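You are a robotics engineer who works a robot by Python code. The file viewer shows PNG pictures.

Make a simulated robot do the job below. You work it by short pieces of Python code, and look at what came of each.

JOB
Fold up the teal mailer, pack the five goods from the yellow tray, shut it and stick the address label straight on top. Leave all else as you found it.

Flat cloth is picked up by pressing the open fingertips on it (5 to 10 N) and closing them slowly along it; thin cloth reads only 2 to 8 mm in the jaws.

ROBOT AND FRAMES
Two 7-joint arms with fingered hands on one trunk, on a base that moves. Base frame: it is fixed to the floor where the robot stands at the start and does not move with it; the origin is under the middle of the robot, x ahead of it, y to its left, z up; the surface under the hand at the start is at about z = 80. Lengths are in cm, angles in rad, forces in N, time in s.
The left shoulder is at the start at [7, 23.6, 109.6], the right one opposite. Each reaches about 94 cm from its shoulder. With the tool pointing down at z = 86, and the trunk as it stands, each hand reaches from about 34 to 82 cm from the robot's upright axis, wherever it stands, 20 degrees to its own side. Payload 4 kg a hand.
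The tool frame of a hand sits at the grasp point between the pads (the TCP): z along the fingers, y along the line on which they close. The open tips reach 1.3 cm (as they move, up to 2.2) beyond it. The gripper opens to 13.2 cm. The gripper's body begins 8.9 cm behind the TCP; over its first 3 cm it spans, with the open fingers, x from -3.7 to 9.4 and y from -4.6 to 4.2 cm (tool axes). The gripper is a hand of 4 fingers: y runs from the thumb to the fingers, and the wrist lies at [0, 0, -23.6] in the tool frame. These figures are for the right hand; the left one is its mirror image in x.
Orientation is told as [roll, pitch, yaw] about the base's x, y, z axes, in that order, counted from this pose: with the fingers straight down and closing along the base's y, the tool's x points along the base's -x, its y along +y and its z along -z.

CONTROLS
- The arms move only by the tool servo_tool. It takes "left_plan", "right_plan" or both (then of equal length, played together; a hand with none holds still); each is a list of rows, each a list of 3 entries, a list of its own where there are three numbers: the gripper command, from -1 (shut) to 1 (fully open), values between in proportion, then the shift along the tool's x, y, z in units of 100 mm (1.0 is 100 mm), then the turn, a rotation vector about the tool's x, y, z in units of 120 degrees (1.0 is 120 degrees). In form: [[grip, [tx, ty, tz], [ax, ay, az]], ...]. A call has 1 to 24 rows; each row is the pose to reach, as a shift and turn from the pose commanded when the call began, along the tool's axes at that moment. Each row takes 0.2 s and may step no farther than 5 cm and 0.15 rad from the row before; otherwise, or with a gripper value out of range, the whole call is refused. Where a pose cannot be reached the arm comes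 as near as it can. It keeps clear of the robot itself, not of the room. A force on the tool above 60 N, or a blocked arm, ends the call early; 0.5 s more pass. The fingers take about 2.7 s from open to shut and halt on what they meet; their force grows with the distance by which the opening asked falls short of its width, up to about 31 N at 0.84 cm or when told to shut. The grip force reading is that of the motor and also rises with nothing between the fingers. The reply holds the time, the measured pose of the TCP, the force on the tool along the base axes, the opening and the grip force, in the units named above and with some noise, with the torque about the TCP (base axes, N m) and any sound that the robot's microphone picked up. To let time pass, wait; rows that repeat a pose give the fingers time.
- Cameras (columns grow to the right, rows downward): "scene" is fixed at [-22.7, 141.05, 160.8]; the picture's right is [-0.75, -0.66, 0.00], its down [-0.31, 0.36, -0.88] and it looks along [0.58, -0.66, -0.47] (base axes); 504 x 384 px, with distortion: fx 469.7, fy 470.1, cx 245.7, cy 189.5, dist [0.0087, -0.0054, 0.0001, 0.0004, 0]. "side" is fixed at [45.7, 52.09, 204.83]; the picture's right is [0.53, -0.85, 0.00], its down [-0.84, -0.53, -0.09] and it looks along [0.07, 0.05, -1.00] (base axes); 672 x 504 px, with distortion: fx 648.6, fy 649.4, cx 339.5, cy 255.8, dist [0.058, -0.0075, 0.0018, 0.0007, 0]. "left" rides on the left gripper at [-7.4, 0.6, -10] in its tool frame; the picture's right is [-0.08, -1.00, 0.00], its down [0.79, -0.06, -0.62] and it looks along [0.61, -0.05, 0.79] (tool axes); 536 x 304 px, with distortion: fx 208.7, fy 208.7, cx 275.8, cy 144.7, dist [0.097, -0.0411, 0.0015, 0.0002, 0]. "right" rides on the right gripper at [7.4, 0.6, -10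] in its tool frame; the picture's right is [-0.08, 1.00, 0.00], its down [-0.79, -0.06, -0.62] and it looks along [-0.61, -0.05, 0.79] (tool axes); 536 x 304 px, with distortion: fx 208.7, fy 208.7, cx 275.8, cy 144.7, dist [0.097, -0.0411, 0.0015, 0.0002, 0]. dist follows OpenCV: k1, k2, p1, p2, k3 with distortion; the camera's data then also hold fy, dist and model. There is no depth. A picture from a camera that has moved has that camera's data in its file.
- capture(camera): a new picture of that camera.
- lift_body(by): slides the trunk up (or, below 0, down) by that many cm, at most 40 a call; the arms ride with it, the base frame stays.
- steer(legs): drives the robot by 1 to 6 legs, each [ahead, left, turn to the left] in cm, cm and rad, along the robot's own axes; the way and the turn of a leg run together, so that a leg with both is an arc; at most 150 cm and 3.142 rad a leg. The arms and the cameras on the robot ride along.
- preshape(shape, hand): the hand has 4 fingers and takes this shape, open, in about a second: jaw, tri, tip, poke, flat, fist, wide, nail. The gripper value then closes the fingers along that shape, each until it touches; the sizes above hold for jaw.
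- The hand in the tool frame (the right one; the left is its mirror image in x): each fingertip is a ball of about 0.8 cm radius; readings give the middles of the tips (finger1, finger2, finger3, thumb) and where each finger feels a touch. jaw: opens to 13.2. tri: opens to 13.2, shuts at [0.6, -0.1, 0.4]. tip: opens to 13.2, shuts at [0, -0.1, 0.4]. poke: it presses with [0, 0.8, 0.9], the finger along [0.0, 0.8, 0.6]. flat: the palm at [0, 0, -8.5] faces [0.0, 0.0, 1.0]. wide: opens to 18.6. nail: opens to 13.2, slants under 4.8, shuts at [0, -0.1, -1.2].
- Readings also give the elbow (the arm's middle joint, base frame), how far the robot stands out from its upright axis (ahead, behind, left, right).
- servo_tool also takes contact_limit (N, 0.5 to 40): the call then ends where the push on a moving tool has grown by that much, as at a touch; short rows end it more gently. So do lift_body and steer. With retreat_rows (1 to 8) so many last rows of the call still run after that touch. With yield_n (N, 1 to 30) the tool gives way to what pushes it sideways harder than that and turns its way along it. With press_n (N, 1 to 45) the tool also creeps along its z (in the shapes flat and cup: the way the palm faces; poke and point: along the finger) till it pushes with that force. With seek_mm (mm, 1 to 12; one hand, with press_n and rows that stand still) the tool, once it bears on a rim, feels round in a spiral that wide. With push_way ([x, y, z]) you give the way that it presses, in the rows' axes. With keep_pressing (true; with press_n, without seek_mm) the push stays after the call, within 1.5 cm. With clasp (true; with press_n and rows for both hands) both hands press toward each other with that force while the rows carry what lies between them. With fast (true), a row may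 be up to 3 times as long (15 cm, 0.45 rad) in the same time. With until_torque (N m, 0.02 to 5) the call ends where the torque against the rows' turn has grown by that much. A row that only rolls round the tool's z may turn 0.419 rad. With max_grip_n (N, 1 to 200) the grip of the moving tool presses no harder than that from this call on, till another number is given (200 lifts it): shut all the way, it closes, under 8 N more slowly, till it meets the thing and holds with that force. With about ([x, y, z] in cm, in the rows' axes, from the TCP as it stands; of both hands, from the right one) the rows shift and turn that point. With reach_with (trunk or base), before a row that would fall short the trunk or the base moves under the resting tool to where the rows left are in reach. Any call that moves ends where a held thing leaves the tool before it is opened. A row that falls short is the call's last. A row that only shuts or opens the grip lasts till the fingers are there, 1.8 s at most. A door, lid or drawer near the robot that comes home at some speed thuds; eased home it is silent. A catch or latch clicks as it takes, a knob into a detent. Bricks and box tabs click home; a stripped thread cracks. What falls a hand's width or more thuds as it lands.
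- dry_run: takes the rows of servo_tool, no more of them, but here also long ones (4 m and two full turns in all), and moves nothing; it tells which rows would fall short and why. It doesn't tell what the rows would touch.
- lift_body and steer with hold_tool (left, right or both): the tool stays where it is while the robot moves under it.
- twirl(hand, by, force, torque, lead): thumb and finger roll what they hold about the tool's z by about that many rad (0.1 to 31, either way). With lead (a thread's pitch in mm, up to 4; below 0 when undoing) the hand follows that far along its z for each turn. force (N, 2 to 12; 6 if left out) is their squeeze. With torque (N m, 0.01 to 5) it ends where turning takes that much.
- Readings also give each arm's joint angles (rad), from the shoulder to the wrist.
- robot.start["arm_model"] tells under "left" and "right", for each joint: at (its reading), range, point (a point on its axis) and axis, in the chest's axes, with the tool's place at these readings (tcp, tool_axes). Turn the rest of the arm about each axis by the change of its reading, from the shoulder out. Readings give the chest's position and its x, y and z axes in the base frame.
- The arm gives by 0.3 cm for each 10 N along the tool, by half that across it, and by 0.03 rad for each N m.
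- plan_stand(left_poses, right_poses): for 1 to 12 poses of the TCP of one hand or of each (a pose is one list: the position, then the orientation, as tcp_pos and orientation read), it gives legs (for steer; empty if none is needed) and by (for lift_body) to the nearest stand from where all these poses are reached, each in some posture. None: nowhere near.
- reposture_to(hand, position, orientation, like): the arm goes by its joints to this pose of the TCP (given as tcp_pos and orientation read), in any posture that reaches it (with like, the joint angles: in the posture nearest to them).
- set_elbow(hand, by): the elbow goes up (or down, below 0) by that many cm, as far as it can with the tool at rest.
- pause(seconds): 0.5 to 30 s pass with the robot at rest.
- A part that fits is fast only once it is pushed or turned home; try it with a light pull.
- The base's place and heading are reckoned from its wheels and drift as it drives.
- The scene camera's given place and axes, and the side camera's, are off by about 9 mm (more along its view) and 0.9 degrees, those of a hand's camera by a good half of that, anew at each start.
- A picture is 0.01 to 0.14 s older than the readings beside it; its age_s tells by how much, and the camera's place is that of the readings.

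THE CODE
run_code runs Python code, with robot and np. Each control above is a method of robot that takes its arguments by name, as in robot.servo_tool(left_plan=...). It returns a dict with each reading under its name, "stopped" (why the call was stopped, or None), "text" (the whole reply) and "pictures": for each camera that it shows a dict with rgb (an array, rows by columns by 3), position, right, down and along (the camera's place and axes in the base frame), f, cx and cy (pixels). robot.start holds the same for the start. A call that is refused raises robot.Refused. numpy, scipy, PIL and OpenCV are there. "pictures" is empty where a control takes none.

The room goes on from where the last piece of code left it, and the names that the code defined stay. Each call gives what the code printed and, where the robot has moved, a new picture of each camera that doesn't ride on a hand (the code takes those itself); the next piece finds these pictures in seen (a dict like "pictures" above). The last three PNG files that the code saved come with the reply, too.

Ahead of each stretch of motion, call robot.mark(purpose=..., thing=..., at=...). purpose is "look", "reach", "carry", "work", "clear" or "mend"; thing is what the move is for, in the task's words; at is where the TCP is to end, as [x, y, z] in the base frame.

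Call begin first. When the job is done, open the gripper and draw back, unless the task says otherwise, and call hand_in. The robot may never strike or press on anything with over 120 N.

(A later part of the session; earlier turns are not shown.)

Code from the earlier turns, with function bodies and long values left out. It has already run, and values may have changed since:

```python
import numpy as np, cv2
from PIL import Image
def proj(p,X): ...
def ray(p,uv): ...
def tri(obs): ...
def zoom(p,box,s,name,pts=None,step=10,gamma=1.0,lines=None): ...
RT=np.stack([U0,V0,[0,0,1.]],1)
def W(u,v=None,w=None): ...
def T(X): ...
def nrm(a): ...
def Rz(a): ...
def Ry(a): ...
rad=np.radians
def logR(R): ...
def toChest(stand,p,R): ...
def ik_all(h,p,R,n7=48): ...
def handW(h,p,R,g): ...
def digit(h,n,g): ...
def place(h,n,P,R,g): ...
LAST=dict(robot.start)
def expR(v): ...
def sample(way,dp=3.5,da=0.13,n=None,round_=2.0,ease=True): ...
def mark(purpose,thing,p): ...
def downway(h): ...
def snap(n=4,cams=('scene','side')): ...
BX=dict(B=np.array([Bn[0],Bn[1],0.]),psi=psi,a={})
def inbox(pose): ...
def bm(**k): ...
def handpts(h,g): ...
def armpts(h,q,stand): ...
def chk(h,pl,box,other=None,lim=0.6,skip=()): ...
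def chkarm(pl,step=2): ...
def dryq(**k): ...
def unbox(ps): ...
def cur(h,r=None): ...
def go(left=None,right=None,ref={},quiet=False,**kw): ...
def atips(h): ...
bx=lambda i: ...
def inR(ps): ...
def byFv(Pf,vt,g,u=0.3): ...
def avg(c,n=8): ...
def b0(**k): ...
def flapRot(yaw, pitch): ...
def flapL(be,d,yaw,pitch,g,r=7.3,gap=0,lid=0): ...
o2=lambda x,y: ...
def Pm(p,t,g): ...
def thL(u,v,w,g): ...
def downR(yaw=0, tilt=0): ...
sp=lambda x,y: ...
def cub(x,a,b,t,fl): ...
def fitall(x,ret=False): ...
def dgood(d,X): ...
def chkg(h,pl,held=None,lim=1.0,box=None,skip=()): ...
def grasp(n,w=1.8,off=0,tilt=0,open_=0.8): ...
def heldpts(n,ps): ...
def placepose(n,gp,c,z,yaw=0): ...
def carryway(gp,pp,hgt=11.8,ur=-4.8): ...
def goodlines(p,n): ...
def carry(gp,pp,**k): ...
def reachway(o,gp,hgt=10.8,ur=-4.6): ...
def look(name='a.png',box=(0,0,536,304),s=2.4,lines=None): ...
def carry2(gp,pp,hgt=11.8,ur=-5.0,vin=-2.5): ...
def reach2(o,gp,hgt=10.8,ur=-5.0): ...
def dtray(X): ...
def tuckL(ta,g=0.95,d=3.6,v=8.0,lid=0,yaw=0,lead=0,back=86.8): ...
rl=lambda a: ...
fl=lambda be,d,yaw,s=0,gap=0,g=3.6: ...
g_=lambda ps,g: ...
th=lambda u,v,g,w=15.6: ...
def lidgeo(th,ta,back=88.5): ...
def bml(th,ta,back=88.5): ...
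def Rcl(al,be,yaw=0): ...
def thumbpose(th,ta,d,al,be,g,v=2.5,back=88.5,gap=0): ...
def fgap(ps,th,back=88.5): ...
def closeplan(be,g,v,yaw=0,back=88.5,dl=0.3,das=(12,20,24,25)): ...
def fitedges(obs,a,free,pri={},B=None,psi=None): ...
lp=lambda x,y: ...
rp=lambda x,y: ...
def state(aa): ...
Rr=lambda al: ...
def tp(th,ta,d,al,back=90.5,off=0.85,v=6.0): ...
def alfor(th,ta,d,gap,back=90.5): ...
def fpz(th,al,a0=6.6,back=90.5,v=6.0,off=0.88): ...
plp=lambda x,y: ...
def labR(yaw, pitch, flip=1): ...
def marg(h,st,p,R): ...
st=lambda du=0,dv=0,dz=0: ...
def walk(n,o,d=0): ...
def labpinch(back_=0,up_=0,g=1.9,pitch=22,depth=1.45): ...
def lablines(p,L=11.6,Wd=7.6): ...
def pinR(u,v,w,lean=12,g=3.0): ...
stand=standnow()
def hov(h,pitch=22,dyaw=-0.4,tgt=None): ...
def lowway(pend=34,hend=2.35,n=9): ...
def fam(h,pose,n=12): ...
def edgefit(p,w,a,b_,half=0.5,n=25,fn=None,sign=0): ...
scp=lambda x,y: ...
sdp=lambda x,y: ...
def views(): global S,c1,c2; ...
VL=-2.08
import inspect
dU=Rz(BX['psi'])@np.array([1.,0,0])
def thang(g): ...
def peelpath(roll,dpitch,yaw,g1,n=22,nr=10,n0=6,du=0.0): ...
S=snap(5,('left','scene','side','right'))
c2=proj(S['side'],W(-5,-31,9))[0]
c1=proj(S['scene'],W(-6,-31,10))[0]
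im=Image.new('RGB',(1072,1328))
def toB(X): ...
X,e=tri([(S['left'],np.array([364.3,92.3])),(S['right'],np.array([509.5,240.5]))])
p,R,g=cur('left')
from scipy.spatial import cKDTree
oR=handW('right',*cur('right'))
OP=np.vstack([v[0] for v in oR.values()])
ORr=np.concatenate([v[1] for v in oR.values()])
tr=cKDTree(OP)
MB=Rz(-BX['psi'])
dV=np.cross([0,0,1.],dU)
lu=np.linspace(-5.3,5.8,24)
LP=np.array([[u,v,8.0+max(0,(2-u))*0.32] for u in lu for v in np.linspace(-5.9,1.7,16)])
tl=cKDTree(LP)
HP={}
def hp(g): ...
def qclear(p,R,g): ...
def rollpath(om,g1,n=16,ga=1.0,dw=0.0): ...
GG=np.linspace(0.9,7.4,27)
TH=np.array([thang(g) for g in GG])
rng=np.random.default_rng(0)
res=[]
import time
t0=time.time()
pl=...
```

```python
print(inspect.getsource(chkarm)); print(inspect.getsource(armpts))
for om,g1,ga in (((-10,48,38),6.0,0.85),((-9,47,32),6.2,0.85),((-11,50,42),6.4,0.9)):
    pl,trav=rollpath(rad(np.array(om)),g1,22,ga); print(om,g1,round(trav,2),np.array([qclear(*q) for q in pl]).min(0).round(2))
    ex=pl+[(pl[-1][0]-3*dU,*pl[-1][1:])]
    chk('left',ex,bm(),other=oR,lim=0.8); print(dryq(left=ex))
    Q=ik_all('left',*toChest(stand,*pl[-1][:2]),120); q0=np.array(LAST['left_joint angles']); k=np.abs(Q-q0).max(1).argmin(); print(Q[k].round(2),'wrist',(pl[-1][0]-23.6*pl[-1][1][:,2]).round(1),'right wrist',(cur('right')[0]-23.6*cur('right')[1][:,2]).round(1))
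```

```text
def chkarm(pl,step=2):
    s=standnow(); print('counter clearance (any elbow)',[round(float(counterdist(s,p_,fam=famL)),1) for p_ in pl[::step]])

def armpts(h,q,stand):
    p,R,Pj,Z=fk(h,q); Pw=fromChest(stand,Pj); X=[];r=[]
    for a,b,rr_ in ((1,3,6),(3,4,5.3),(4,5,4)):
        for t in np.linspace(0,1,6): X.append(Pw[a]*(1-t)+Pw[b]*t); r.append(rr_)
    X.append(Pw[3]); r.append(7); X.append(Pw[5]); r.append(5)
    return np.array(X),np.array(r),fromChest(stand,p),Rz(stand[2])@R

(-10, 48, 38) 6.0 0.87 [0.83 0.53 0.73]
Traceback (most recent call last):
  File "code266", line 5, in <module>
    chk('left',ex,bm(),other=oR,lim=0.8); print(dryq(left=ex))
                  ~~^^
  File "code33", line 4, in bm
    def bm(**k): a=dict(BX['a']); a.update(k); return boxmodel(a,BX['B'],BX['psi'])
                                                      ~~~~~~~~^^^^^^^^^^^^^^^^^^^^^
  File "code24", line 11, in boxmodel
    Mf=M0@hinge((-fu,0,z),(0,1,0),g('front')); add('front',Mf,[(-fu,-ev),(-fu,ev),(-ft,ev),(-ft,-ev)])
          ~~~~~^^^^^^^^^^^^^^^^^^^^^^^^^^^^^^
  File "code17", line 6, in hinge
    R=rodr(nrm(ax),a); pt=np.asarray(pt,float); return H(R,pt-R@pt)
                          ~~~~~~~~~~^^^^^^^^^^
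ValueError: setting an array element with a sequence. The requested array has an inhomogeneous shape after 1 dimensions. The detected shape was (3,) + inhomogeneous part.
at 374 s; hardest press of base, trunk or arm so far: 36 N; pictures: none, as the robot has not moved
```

```python
THA=TH.copy(); TH=0.22
exec(inspect.getsource(rollpath).replace('GG,TH','GG,THA'))
for om,g1,ga in (((-10,48,38),6.0,0.85),((-9,47,32),6.2,0.85),((-11,50,42),6.4,0.9)):
    pl,trav=rollpath(rad(np.array(om)),g1,22,ga); print(om,g1,round(trav,2),np.array([qclear(*q) for q in pl]).min(0).round(2))
    ex=pl+[(pl[-1][0]-3*dU,*pl[-1][1:])]
    chk('left',ex,bm(),other=oR,lim=0.8); print(dryq(left=ex))
    Q=ik_all('left',*toChest(stand,*pl[-1][:2]),120); q0=np.array(LAST['left_joint angles']); k=np.abs(Q-q0).max(1).argmin(); print(Q[k].round(2),'wrist',(pl[-1][0]-23.6*pl[-1][1][:,2]).round(1),'right wrist',(cur('right')[0]-23.6*cur('right')[1][:,2]).round(1))
```

```text
(-10, 48, 38) 6.0 0.87 [0.83 0.53 0.73]
left 23 rows; near: [(0.7, 0, 'th', 'lid'), (0.7, 0, 'th', 'tuck'), (0.8, 21, 'cam', 'other.wrist'), (0.9, 21, 'cam', 'other.palm'), (1.1, 2, 'fcT', 'other.fo'), (1.5, 3, 'fc', 'other.fo'), (1.7, 0, 'fmT', 'other.fo')]
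left hand would fall short: row 18, 19, 20, 21, 22, 23 (row 18: joint 6 at its end (1 is at the shoulder); short by 0.3 cm and 0.087 rad; another post
[ 2.53 -0.08 -2.54  1.86 -0.58  0.3  -1.44] wrist [-22.5 -28.3  32.1] right wrist [ -8.1 -31.5  32.5]
(-9, 47, 32) 6.2 0.88 [0.91 0.53 0.74]
left 23 rows; near: [(0.7, 0, 'th', 'lid'), (0.7, 0, 'th', 'tuck'), (0.9, 21, 'cam', 'other.palm'), (0.9, 21, 'cam', 'other.wrist'), (1.0, 2, 'fcT', 'other.fo'), (1.4, 3, 'fc', 'other.fo'), (1.7, 0, 'fmT', 'other.fo')]
left hand would fall short: row 19, 20, 21, 22, 23 (row 19: joint 6 at its end (1 is at the shoulder); short by 0.3 cm and 0.07 rad; another posture o
[ 2.53 -0.03 -2.55  1.9  -0.55  0.22 -1.54] wrist [-22.6 -26.7  31.7] right wrist [ -8.1 -31.5  32.5]
(-11, 50, 42) 6.4 0.9 [0.94 0.56 0.63]
left 23 rows; near: [(0.7, 0, 'th', 'lid'), (0.7, 0, 'th', 'tuck'), (0.9, 21, 'cam', 'other.palm'), (1.0, 21, 'cam', 'other.wrist'), (1.1, 2, 'fcT', 'other.fo'), (1.6, 2, 'fc', 'other.fo'), (1.7, 0, 'fmT', 'other.fo')]
left hand would fall short: row 17, 18, 19, 20, 21, 22, 23 (row 17: joint 6 at its end (1 is at the shoulder); short by 0.4 cm and 0.105 rad; another 
[ 2.53 -0.09 -2.55  1.84 -0.59  0.37 -1.39] wrist [-21.9 -28.6  32.5] right wrist [ -8.1 -31.5  32.5]
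at 374 s; hardest press of base, trunk or arm so far: 36 N; pictures: scene, side
```

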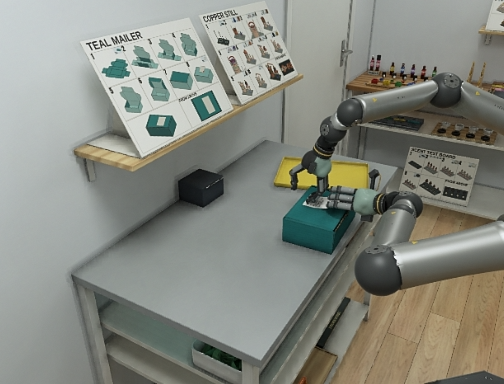

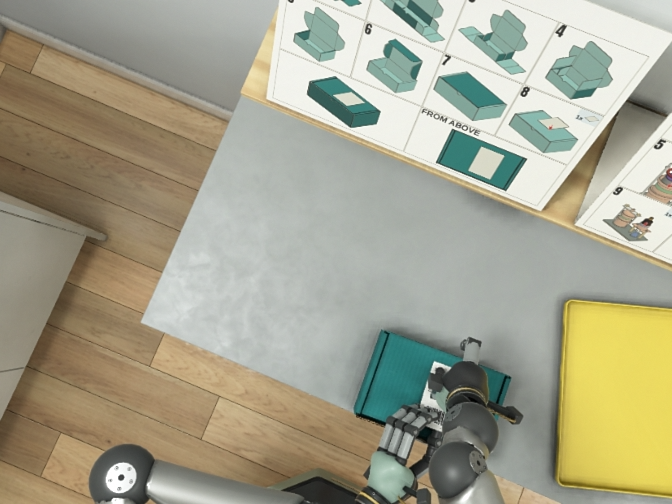

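```python
for om,g1,ga in (((-2,36,5),7.2,0.85),((-4,39,12),7.2,0.85),((-5,42,18),7.0,0.85),((-2,34,0),7.2,0.85),((-3,33,8),7.2,1.0),((-4,38,15),7.2,1.0)):
    pl,trav=rollpath(rad(np.array(om)),g1,22,ga); print(om,g1,round(trav,2),np.array([qclear(*q) for q in pl]).min(0).round(2))
    ex=pl+[(pl[-1][0]-3*dU,*pl[-1][1:])]
    chk('left',ex,bm(),other=oR,lim=0.5); print(dryq(left=ex))
    print('wrist',(pl[-1][0]-23.6*pl[-1][1][:,2]).round(1))
```

```text
(-2, 36, 5) 7.2 0.88 [0.47 0.55 0.82]
left 23 rows; near: [(0.5, 4, 'fcT', 'other.fo'), (1.1, 3, 'fc', 'other.fo'), (1.3, 21, 'cam', 'other.wrist'), (1.4, 1, 'fmT', 'other.fo')]
every row is in reach
wrist [-22.5 -20.5  29.6]
(-4, 39, 12) 7.2 0.91 [0.61 0.56 0.82]
left 23 rows; near: [(0.6, 4, 'fcT', 'other.fo'), (1.2, 3, 'fc', 'other.fo'), (1.3, 21, 'cam', 'other.wrist'), (1.4, 21, 'cam', 'other.palm')]
every row is in reach
wrist [-22.8 -21.9  30.2]
(-5, 42, 18) 7.0 0.92 [0.7  0.55 0.8 ]
left 23 rows; near: [(0.7, 3, 'fcT', 'other.fo'), (1.1, 21, 'cam', 'other.wrist'), (1.2, 21, 'cam', 'other.palm'), (1.3, 2, 'fc', 'other.fo')]
left hand would fall short: row 23 (row 23: joint 6 at its end (1 is at the shoulder); short by 3.0 cm and 0.0 rad; another posture of the arm reaches
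wrist [-22.7 -23.3  30.8]
(-2, 34, 0) 7.2 0.86 [0.37 0.55 0.82]
left 23 rows; near: [(0.4, 4, 'fcT', 'other.fo'), (1.0, 4, 'fc', 'other.fo'), (1.4, 1, 'fmT', 'other.fo')]
every row is in reach
wrist [-22.2 -19.2  29. ]
(-3, 33, 8) 7.2 0.83 [0.53 0.51 0.61]
left 23 rows; near: [(0.5, 5, 'fcT', 'other.fo'), (1.1, 4, 'fc', 'other.fo'), (1.5, 2, 'fmT', 'other.fo')]
every row is in reach
wrist [-24.1 -21.2  29.1]
(-4, 38, 15) 7.2 0.88 [0.65 0.52 0.6 ]
left 23 rows; near: [(0.6, 5, 'fcT', 'other.fo'), (1.2, 4, 'fc', 'other.fo'), (1.4, 21, 'cam', 'other.wrist')]
every row is in reach
wrist [-23.6 -22.8  30.2]
at 374 s; hardest press of base, trunk or arm so far: 36 N; pictures: scene, side
```

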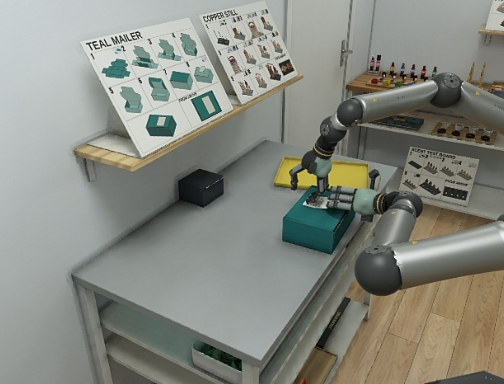

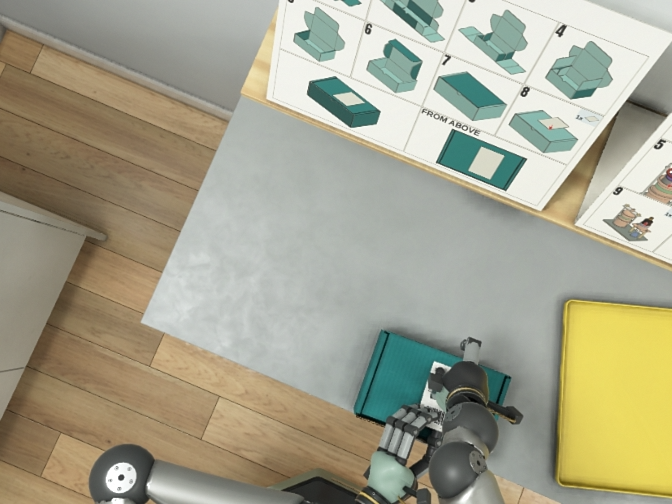

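```python
pl,trav=rollpath(rad(np.array((-4,38,14))),7.2,22,1.0)
pl=[(p-dV*0.08*min(1,(i+1)/3)-dU*0.1*(i+1)/22,R,g) for i,(p,R,g) in enumerate(pl)]
PEEL=pl
mark('mend','address label',pl[-1][0])
r=go(left=pl,contact_limit=6)
print(atips('right'),atips('left'),LAST['left_fingertips'],LAST['left_torque'])
def views2():
    global S
    S=snap(5,('left','scene','side','right'))
    zoom(S['left'],(136,0,536,304),3,'a.png',step=20)
    c2=proj(S['side'],W(-5,-31,9))[0]; zoom(S['side'],(c2[0]-80,c2[1]-70,c2[0]+80,c2[1]+70),7,'b.png',step=10)
    c1=proj(S['scene'],W(-6,-31,10))[0]; im=Image.new('RGB',(1072,1328))
    im.paste(zoom(S['scene'],(c1[0]-40,c1[1]-30,c1[0]+40,c1[1]+30),12,None,step=10),(0,0)); im.paste(zoom(S['right'],(0,0,536,304),2,None,step=20),(0,720)); im.save('c.png')
views2()
```

```text
t 380.0 stopped: None
  left T [ -9.97 -25.88  11.14] z [ 0.57 -0.14 -0.81] F [-0.8 -0.2 -0.1] open 12.73 gf 0.1 q [ 0.53 -0.21 -0.21  2.01 -0.28 -1.96  1.57] elb [-44. -16.   2.]
  right T [ -0.06 -31.16  10.34] z [ 0.34  0.01 -0.94] F [-2.4 -0.4 15.8] open 4.42 gf 0.3 q [ 2.   -0.09 -2.12  1.   -1.1   0.38 -0.49] elb [-33. -49.  43.]
  > right_touch: [[2.42, 3.03, 1.56], [0.19, 3.0, 1.48], [-2.12, 3.01, 1.48], -]
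  > left joints allow a turn about the tool's z of: [0.0, -1.92]
  > hardest press of base, trunk or arm so far: 36 N
  > stops so far: 1
[[4.49, -4.23, 8.82], [4.52, -2.01, 8.94], [4.52, 0.28, 8.87], [10.27, -2.04, 11.19]] [[2.75, 8.45, 13.18], [1.41, 9.61, 11.97], [-0.17, 10.8, 10.69], [-6.04, -2.72, 9.66]] [[-2.25, 7.07, 0.54], [-0.1, 7.19, 0.56], [2.25, 7.21, 0.5], [0.01, -7.4, 0.26]] [-0.01, -0.01, -0.01]
at 380 s; hardest press of base, trunk or arm so far: 36 N; pictures: scene, side, a.png, b.png, c.png
```

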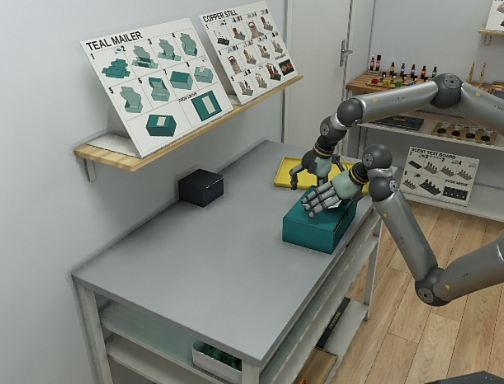

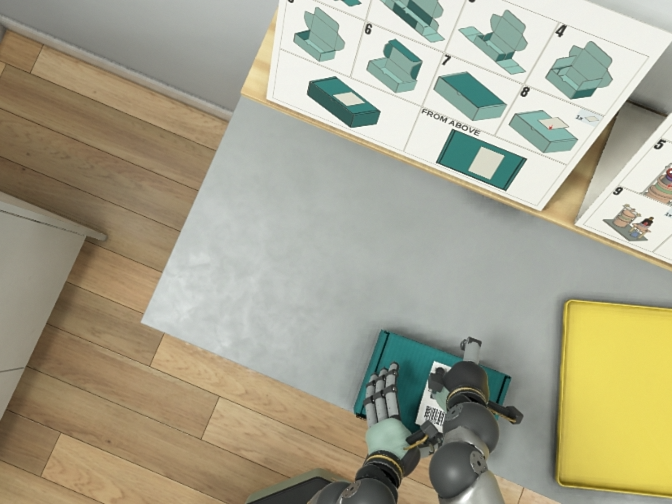

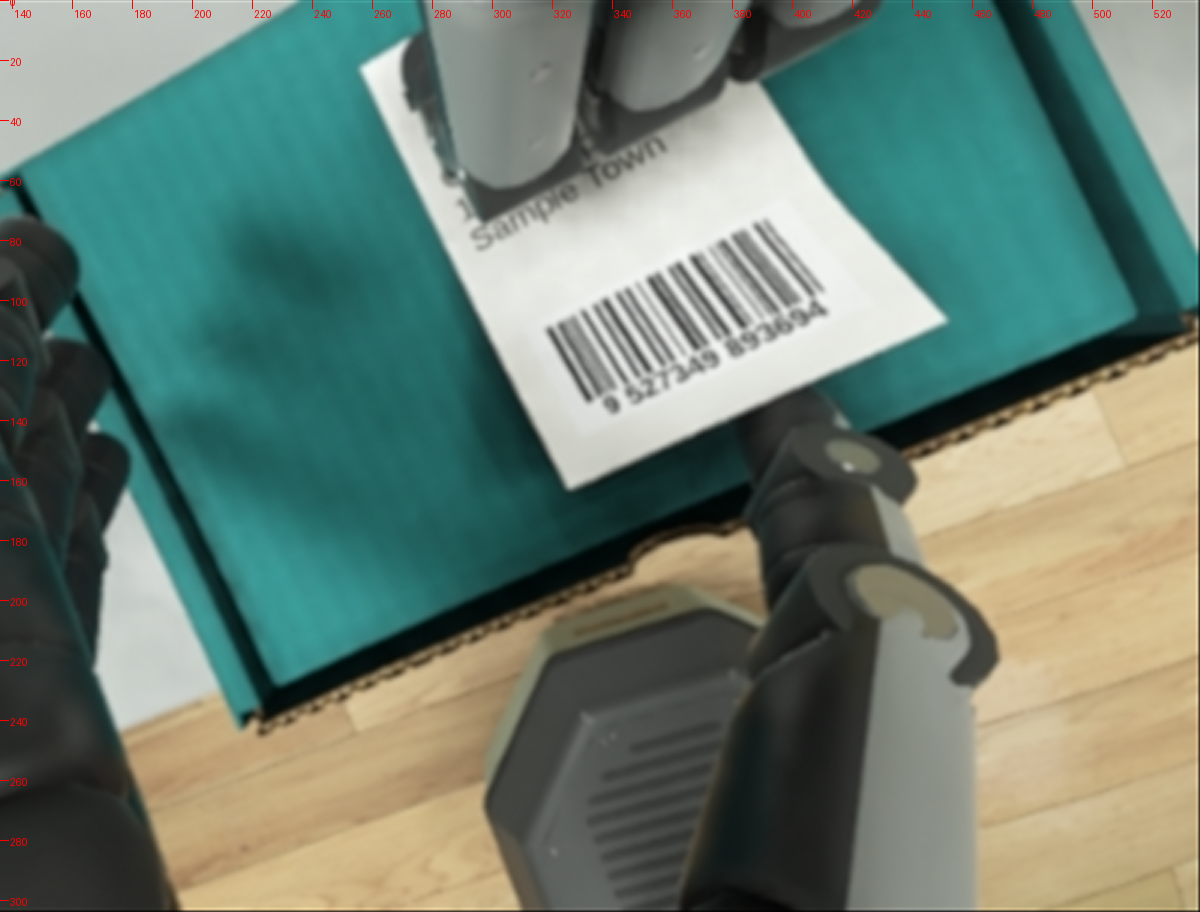

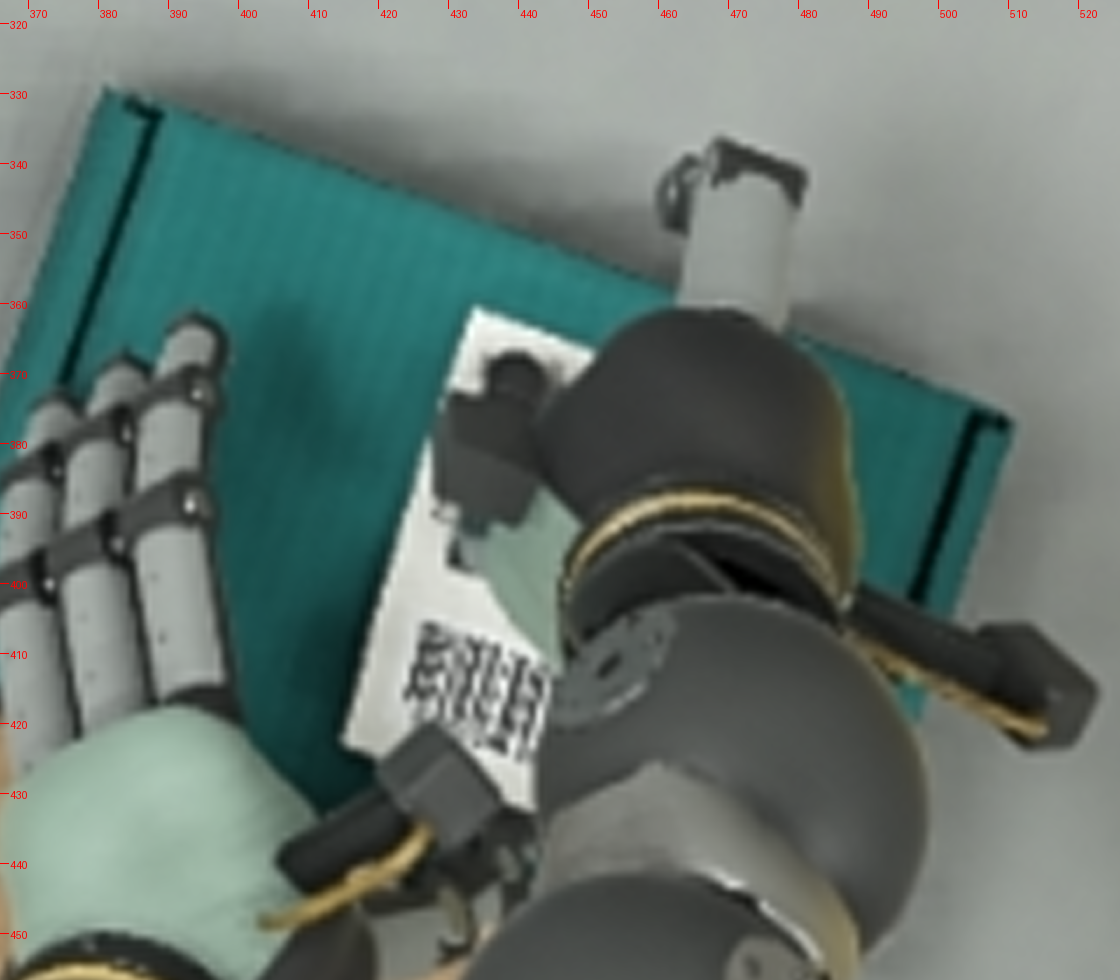

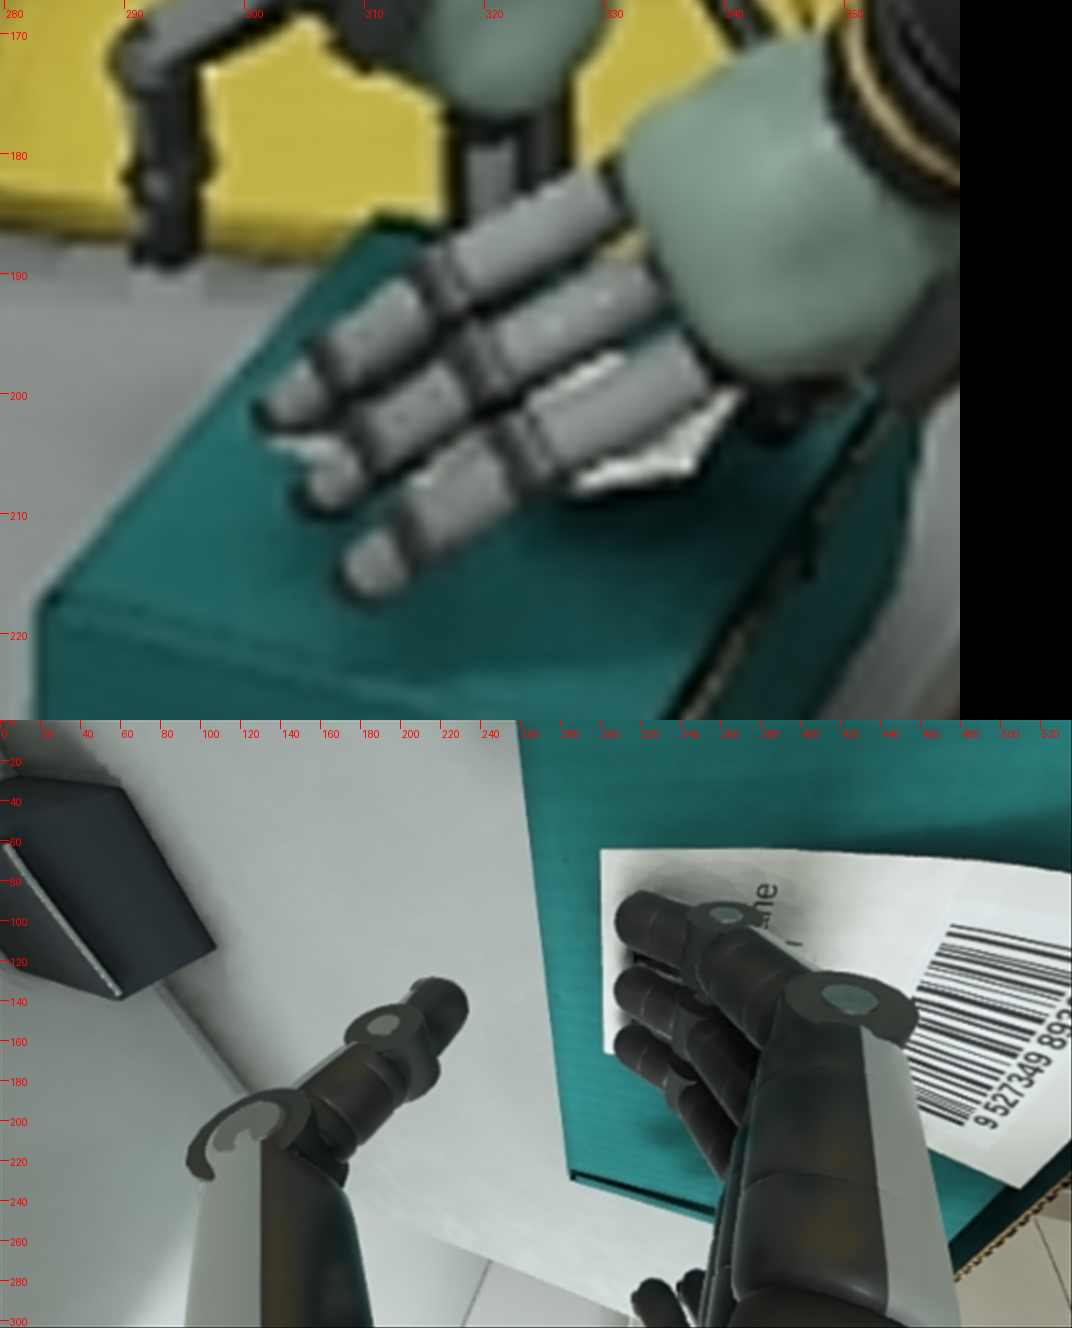

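```python
p0,R0,g0=cur('left'); Rb=unbox((p0,R0,g0))[1]
def holdL(u,v,w,yaw,dp,g): return inbox(place('left','th',[u,v,w],Rz(rad(yaw))@Ry(rad(dp))@Rb,g))
for yaw,dp in ((-15,-5),(-25,-5),(-10,-8)):
    way=[cur('left'),holdL(-7.7,-2.3,10.0,yaw*.15,dp*.4,7.2),holdL(-7.8,2.5,10.6,yaw*.6,dp,7.2),holdL(-5.0,5.2,10.2,yaw,dp,7.2),holdL(-4.5,5.4,9.05,yaw,dp,7.2)]
    pl=sample(way,dp=2.0,round_=0.8)
    print(yaw,dp,pl[-1][1][:,2].round(2)); chk('left',pl,bm(),other=handW('right',*cur('right')),lim=0.8); print(dryq(left=pl))
    wp=[pinR(u,v,8.9,20) for v in (VL+0.8,VL-0.8) for u in np.linspace(5,-5.2,6)]
    chk('right',wp,{},other=handW('left',*pl[-1]),lim=1.5)
print([ (unbox(q)[0]+unbox(q)[1]@digit('left','th',q[2])).round(1).tolist() for q in pl])
print(dryq(right=wp))
```

```text
-15 -5 [ 0.58 -0.3  -0.76]
left 7 rows; near: [(0.3, 6, 'thT', 'lid')]
every row is in reach
right 12 rows; near: []
-25 -5 [ 0.52 -0.4  -0.76]
left 7 rows; near: [(0.3, 6, 'thT', 'lid')]
every row is in reach
right 12 rows; near: []
-10 -8 [ 0.64 -0.26 -0.72]
left 7 rows; near: [(0.3, 6, 'thT', 'lid')]
every row is in reach
right 12 rows; near: []
[[-6.9, -2.5, 9.8], [-7.7, -1.0, 10.2], [-7.8, 0.9, 10.4], [-7.4, 2.8, 10.5], [-6.2, 4.1, 10.4], [-4.9, 5.2, 9.8], [-4.5, 5.4, 9.0]]
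right hand would fall short: row 2, 3, 4, 5, 6, 7 (row 2: the arm would meet the other arm; short by 0.9 cm and 0.0 rad; another posture of the arm re
at 380 s; hardest press of base, trunk or arm so far: 36 N; pictures: scene, side
```

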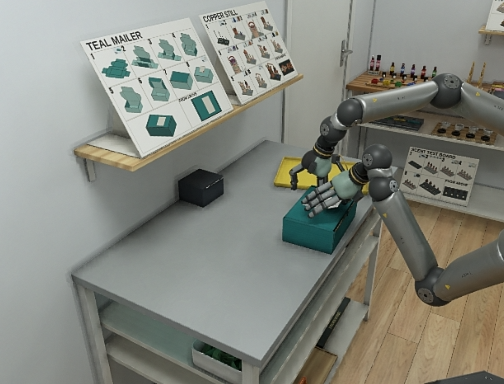

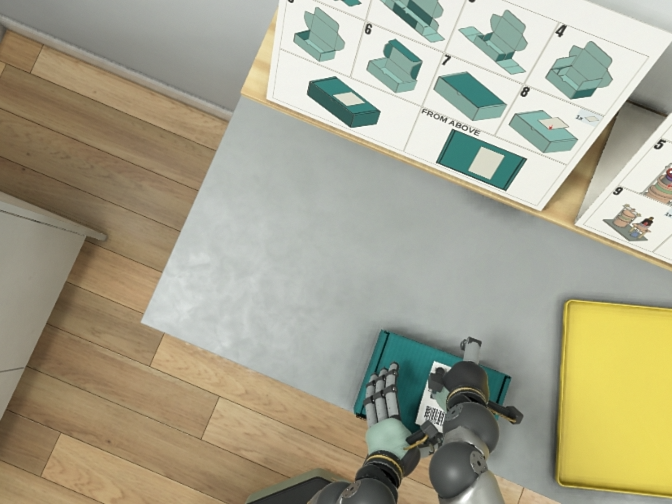

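```python
yaw,dp=-20,-5
q1=holdL(-7.7,-2.4,10.0,yaw*.15,dp*.4,7.2); qe=holdL(-4.5,5.4,9.05,yaw,dp,7.2)
mark('reach','teal mailer',qe[0])
r=go(left=sample([cur('left'),q1],dp=0.6,n=3,ease=False),contact_limit=4,quiet=True)
print(r['stopped'],LAST['left_touch'],(np.array(LAST['left_force'])@RT).round(1))
if r['stopped'] is None and all(t is None for t in LAST['left_touch']):
    pl=sample([cur('left'),holdL(-7.8,2.5,10.6,yaw*.6,dp,7.2),holdL(-5.0,5.2,10.2,yaw,dp,7.2),qe],dp=2.2,round_=0.8)
    r=go(left=pl,quiet=True)
    mark('work','teal mailer',qe[0])
    r=go(left=[qe]*3,press_n=12,push_way=downway('left'),keep_pressing=True)
print(atips('right'),atips('left'))
views2()
```

```text
None [None, None, None, [-0.62, -2.09, 0.59]] [-0.6  0.   0.4]
[[4.47, -4.28, 8.89], [4.5, -2.06, 9.0], [4.5, 0.23, 8.94], [10.24, -2.1, 11.27]] [[1.38, 8.37, 13.94], [0.12, 9.59, 12.69], [-1.35, 10.85, 11.36], [-7.79, -2.4, 10.14]]
at 381 s; hardest press of base, trunk or arm so far: 36 N; pictures: scene, side, a.png, b.png, c.png
```

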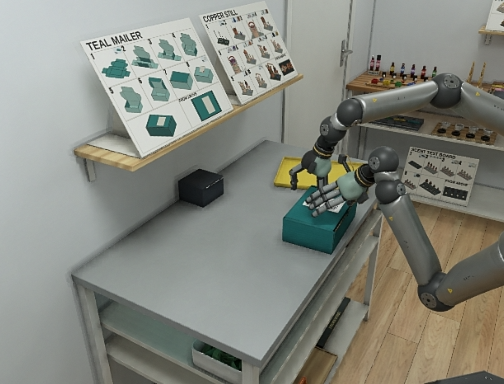

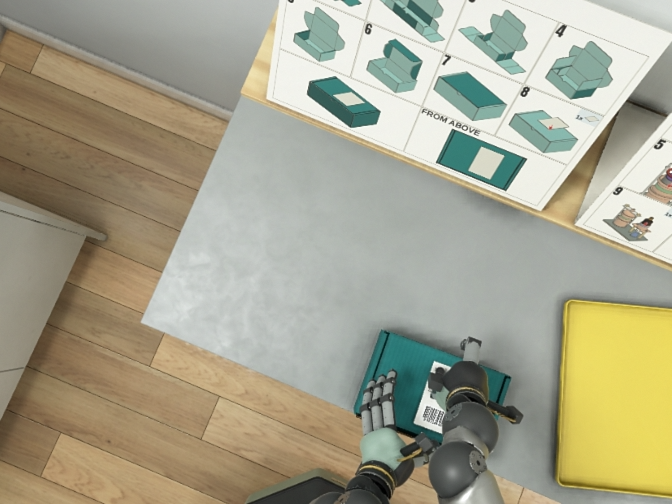

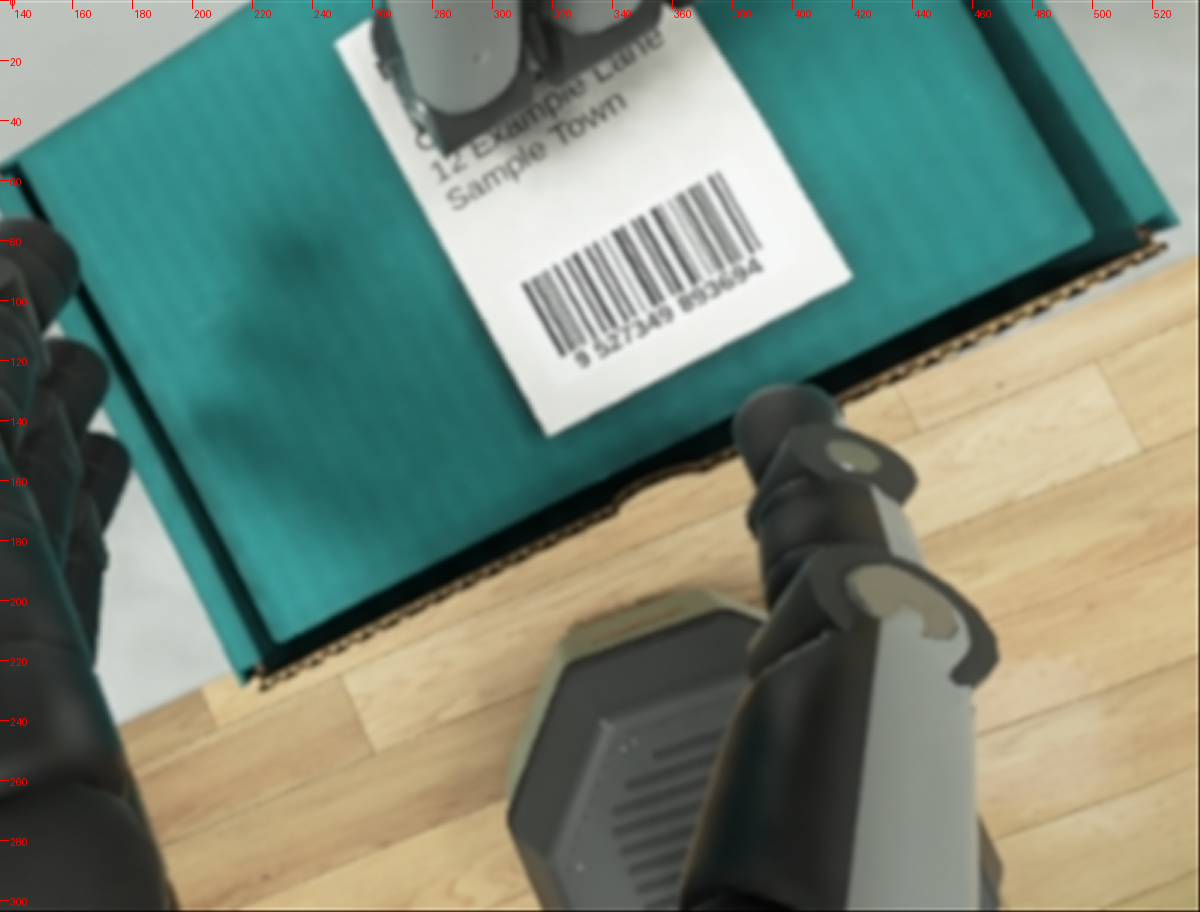

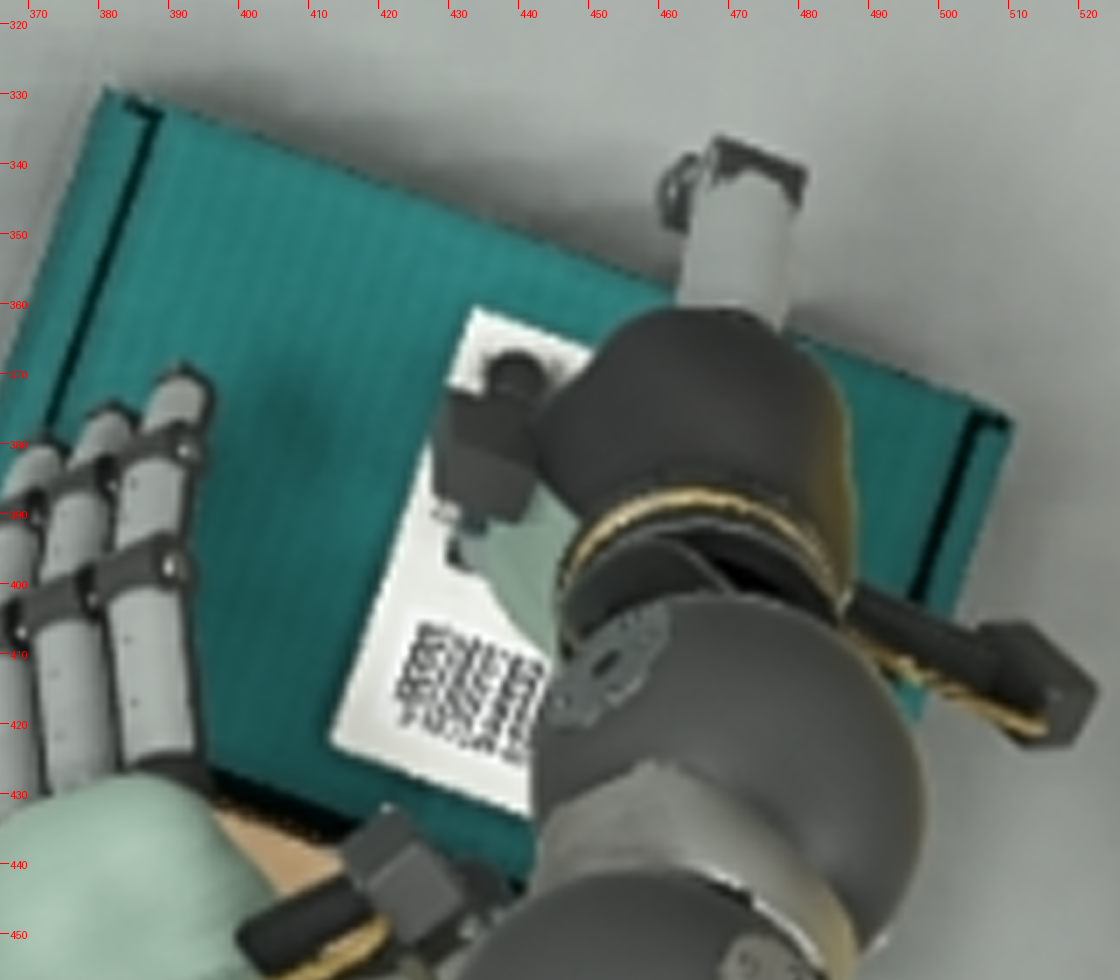

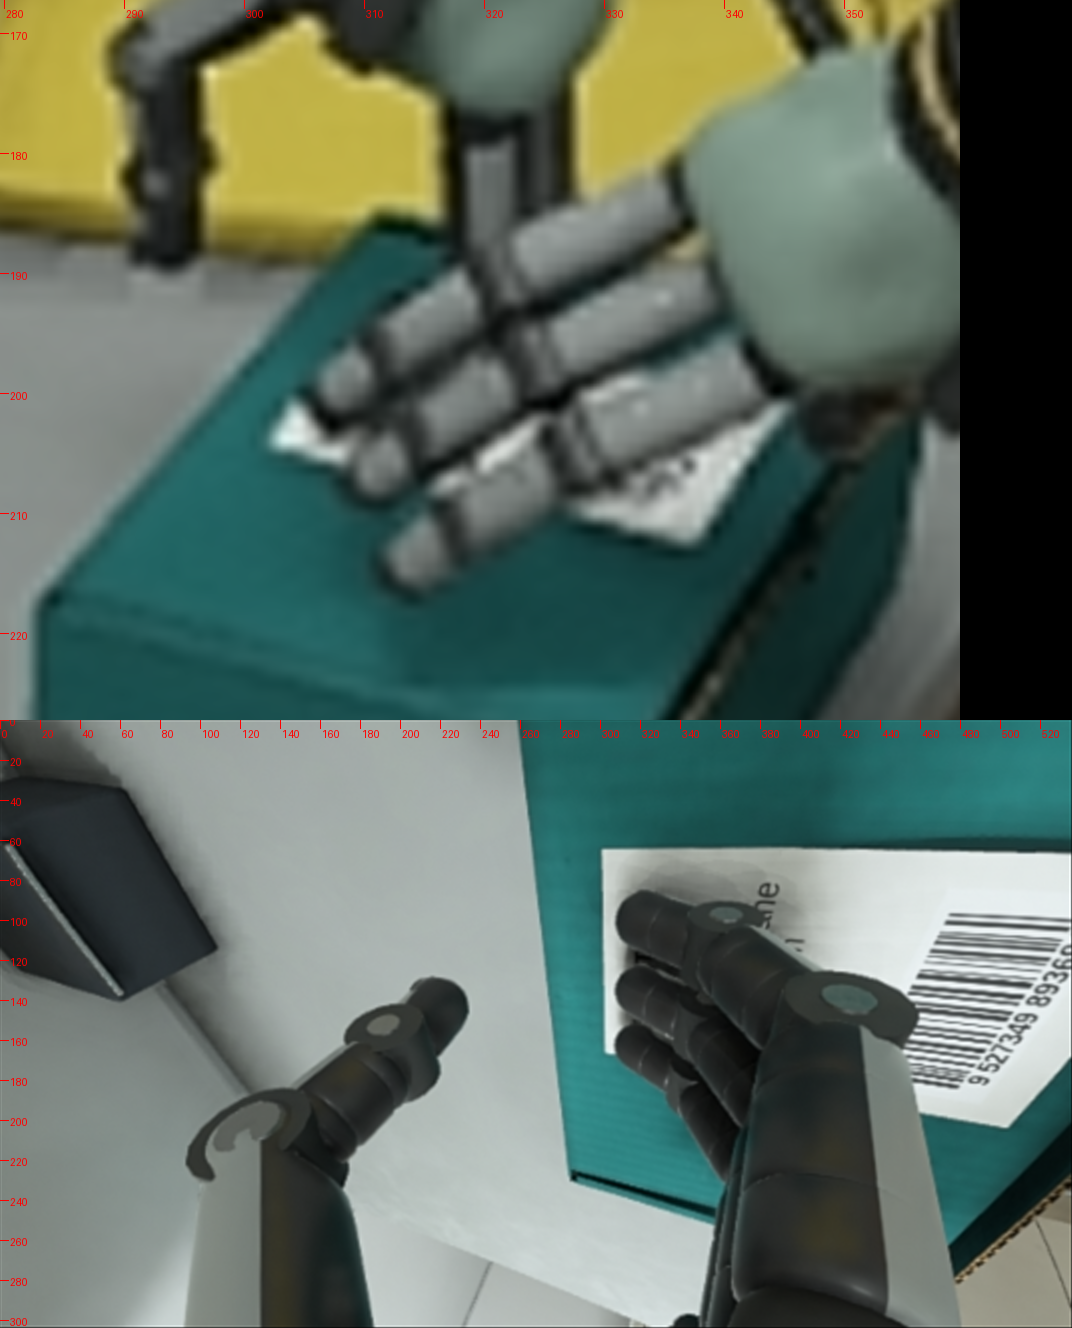

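```python
for cam in ('left','side'):
    P_=S[cam]
    print(cam,'label left',edgefit(P_,8.1,(-5,1.75),(0.5,1.75),half=0.5),'near',edgefit(P_,8.15,(-5.8,-1.5),(-5.8,1.2),half=0.5),'lid left',edgefit(P_,8.0,(-6,10.7),(-2,10.7),half=0.4,fn=lambda im:im[...,1],sign=0))
P_=S['left']; print('right edge',edgefit(P_,8.1,(-5,-5.85),(1,-5.85),half=0.5),'lid right',edgefit(P_,7.9,(-6,-10.7),(0,-10.7),half=0.4,fn=lambda im:im[...,1]),'lid front',edgefit(P_,7.8,(-7.4,0),(-7.4,10),half=0.4,fn=lambda im:im[...,1]))
pl=sample([cur('left'),holdL(-7.8,2.5,10.6,yaw*.6,dp,7.2),holdL(-5.0,5.2,10.2,yaw,dp,7.2),qe],dp=2.2,round_=0.8)
mark('reach','teal mailer',qe[0])
r=go(left=pl,quiet=True)
mark('work','teal mailer',qe[0])
r=go(left=[qe]*3,press_n=12,push_way=downway('left'),keep_pressing=True)
print(atips('right'),atips('left'))
wp=[pinR(u,VL+0.8,8.9,20) for u in np.linspace(4,-5.0,6)]+[pinR(u,VL-0.8,8.9,20) for u in np.linspace(-5.0,5,6)]
chk('right',wp,{},other=handW('left',*cur('left')),lim=1.5); print(dryq(right=wp))
views2()
```

```text
left label left (array([-2.25,  1.6 ]), -0.18, 0.005) near (array([-5.63, -0.15]), -0.16, 0.005) lid left (array([-4.  , 10.69]), -1.0, 0.22)
side label left (array([-2.25,  1.59]), 0.65, 0.02) near (array([-5.7 , -0.15]), 0.63, 0.017) lid left (array([-4.  , 10.63]), -0.39, 0.25)
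code247:7: RuntimeWarning: invalid value encountered in divide
  P.append(unbox(((X*wt[:,None]).sum(0)/wt.sum(),np.eye(3),0))[0][:2])
Traceback (most recent call last):
  File "code273", line 4, in <module>
    P_=S['left']; print('right edge',edgefit(P_,8.1,(-5,-5.85),(1,-5.85),half=0.5),'lid right',edgefit(P_,7.9,(-6,-10.7),(0,-10.7),half=0.4,fn=lambda im:im[...,1]),'lid front',edgefit(P_,7.8,(-7.4,0),(-7.4,10),half=0.4,fn=lambda im:im[...,1]))
                                                                                               ~~~~~~~^^^^^^^^^^^^^^^^^^^^^^^^^^^^^^^^^^^^^^^^^^^^^^^^^^^^^^^^^^^^^
  File "code247", line 8, in edgefit
    P=np.array(P); c=P.mean(0); V=np.linalg.svd(P-c)[2][0]; ang=(np.degrees(np.arctan2(V[1],V[0]))+45)%90-45
                                  ~~~~~~~~~~~~~^^^^^
numpy.linalg.LinAlgError: SVD did not converge
at 381 s; hardest press of base, trunk or arm so far: 36 N; pictures: none, as the robot has not moved
```

```python
pl=sample([cur('left'),holdL(-7.8,2.5,10.6,yaw*.6,dp,7.2),holdL(-5.0,5.2,10.2,yaw,dp,7.2),qe],dp=2.2,round_=0.8)
mark('reach','teal mailer',qe[0])
r=go(left=pl,quiet=True)
mark('work','teal mailer',qe[0])
r=go(left=[qe]*3,press_n=12,push_way=downway('left'),keep_pressing=True)
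print(atips('right'),atips('left'))
wp=[pinR(u,VL+0.8,8.9,20) for u in np.linspace(4,-5.0,6)]+[pinR(u,VL-0.8,8.9,20) for u in np.linspace(-5.0,5,6)]
chk('right',wp,{},other=handW('left',*cur('left')),lim=1.5); print(dryq(right=wp))
views2()
```

```text
t 384.5 stopped: None
  left T [ -7.06 -19.08  10.53] z [ 0.55 -0.36 -0.76] F [ 1.8  1.5 10.6] open 12.73 gf 0.0 q [ 0.55 -0.16 -0.05  1.98  0.51 -1.92  0.4 ] elb [-44. -13.   2.]
  right T [ -0.1  -31.22  10.42] z [ 0.34  0.01 -0.94] F [ 0.5 -0.2 14.9] open 4.44 gf 0.2 q [ 2.   -0.08 -2.12  1.   -1.1   0.37 -0.49] elb [-34. -50.  42.]
  > left_mean force: [1.1, 0.38, 9.6]
  > left_touch: [-, -, -, [0.56, -8.22, 1.11]]
  > right_mean force: [0.31, 0.34, 13.92]
  > right_touch: [[2.38, 2.96, 1.57], [0.08, 3.0, 1.49], [-2.23, 2.94, 1.51], -]
  > left joints allow a turn about the tool's z of: [0.524, -2.793]
  > hardest press of base, trunk or arm so far: 36 N
  > stops so far: 1
[[4.45, -4.29, 8.89], [4.5, -2.08, 8.89], [4.53, 0.21, 8.86], [10.22, -2.11, 11.29]] [[7.06, 13.19, 12.94], [6.27, 14.68, 11.6], [5.28, 16.28, 10.19], [-4.49, 5.41, 8.86]]
right 12 rows; near: []
every row is in reach
at 384 s; hardest press of base, trunk or arm so far: 36 N; pictures: scene, side, a.png, b.png, c.png
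```

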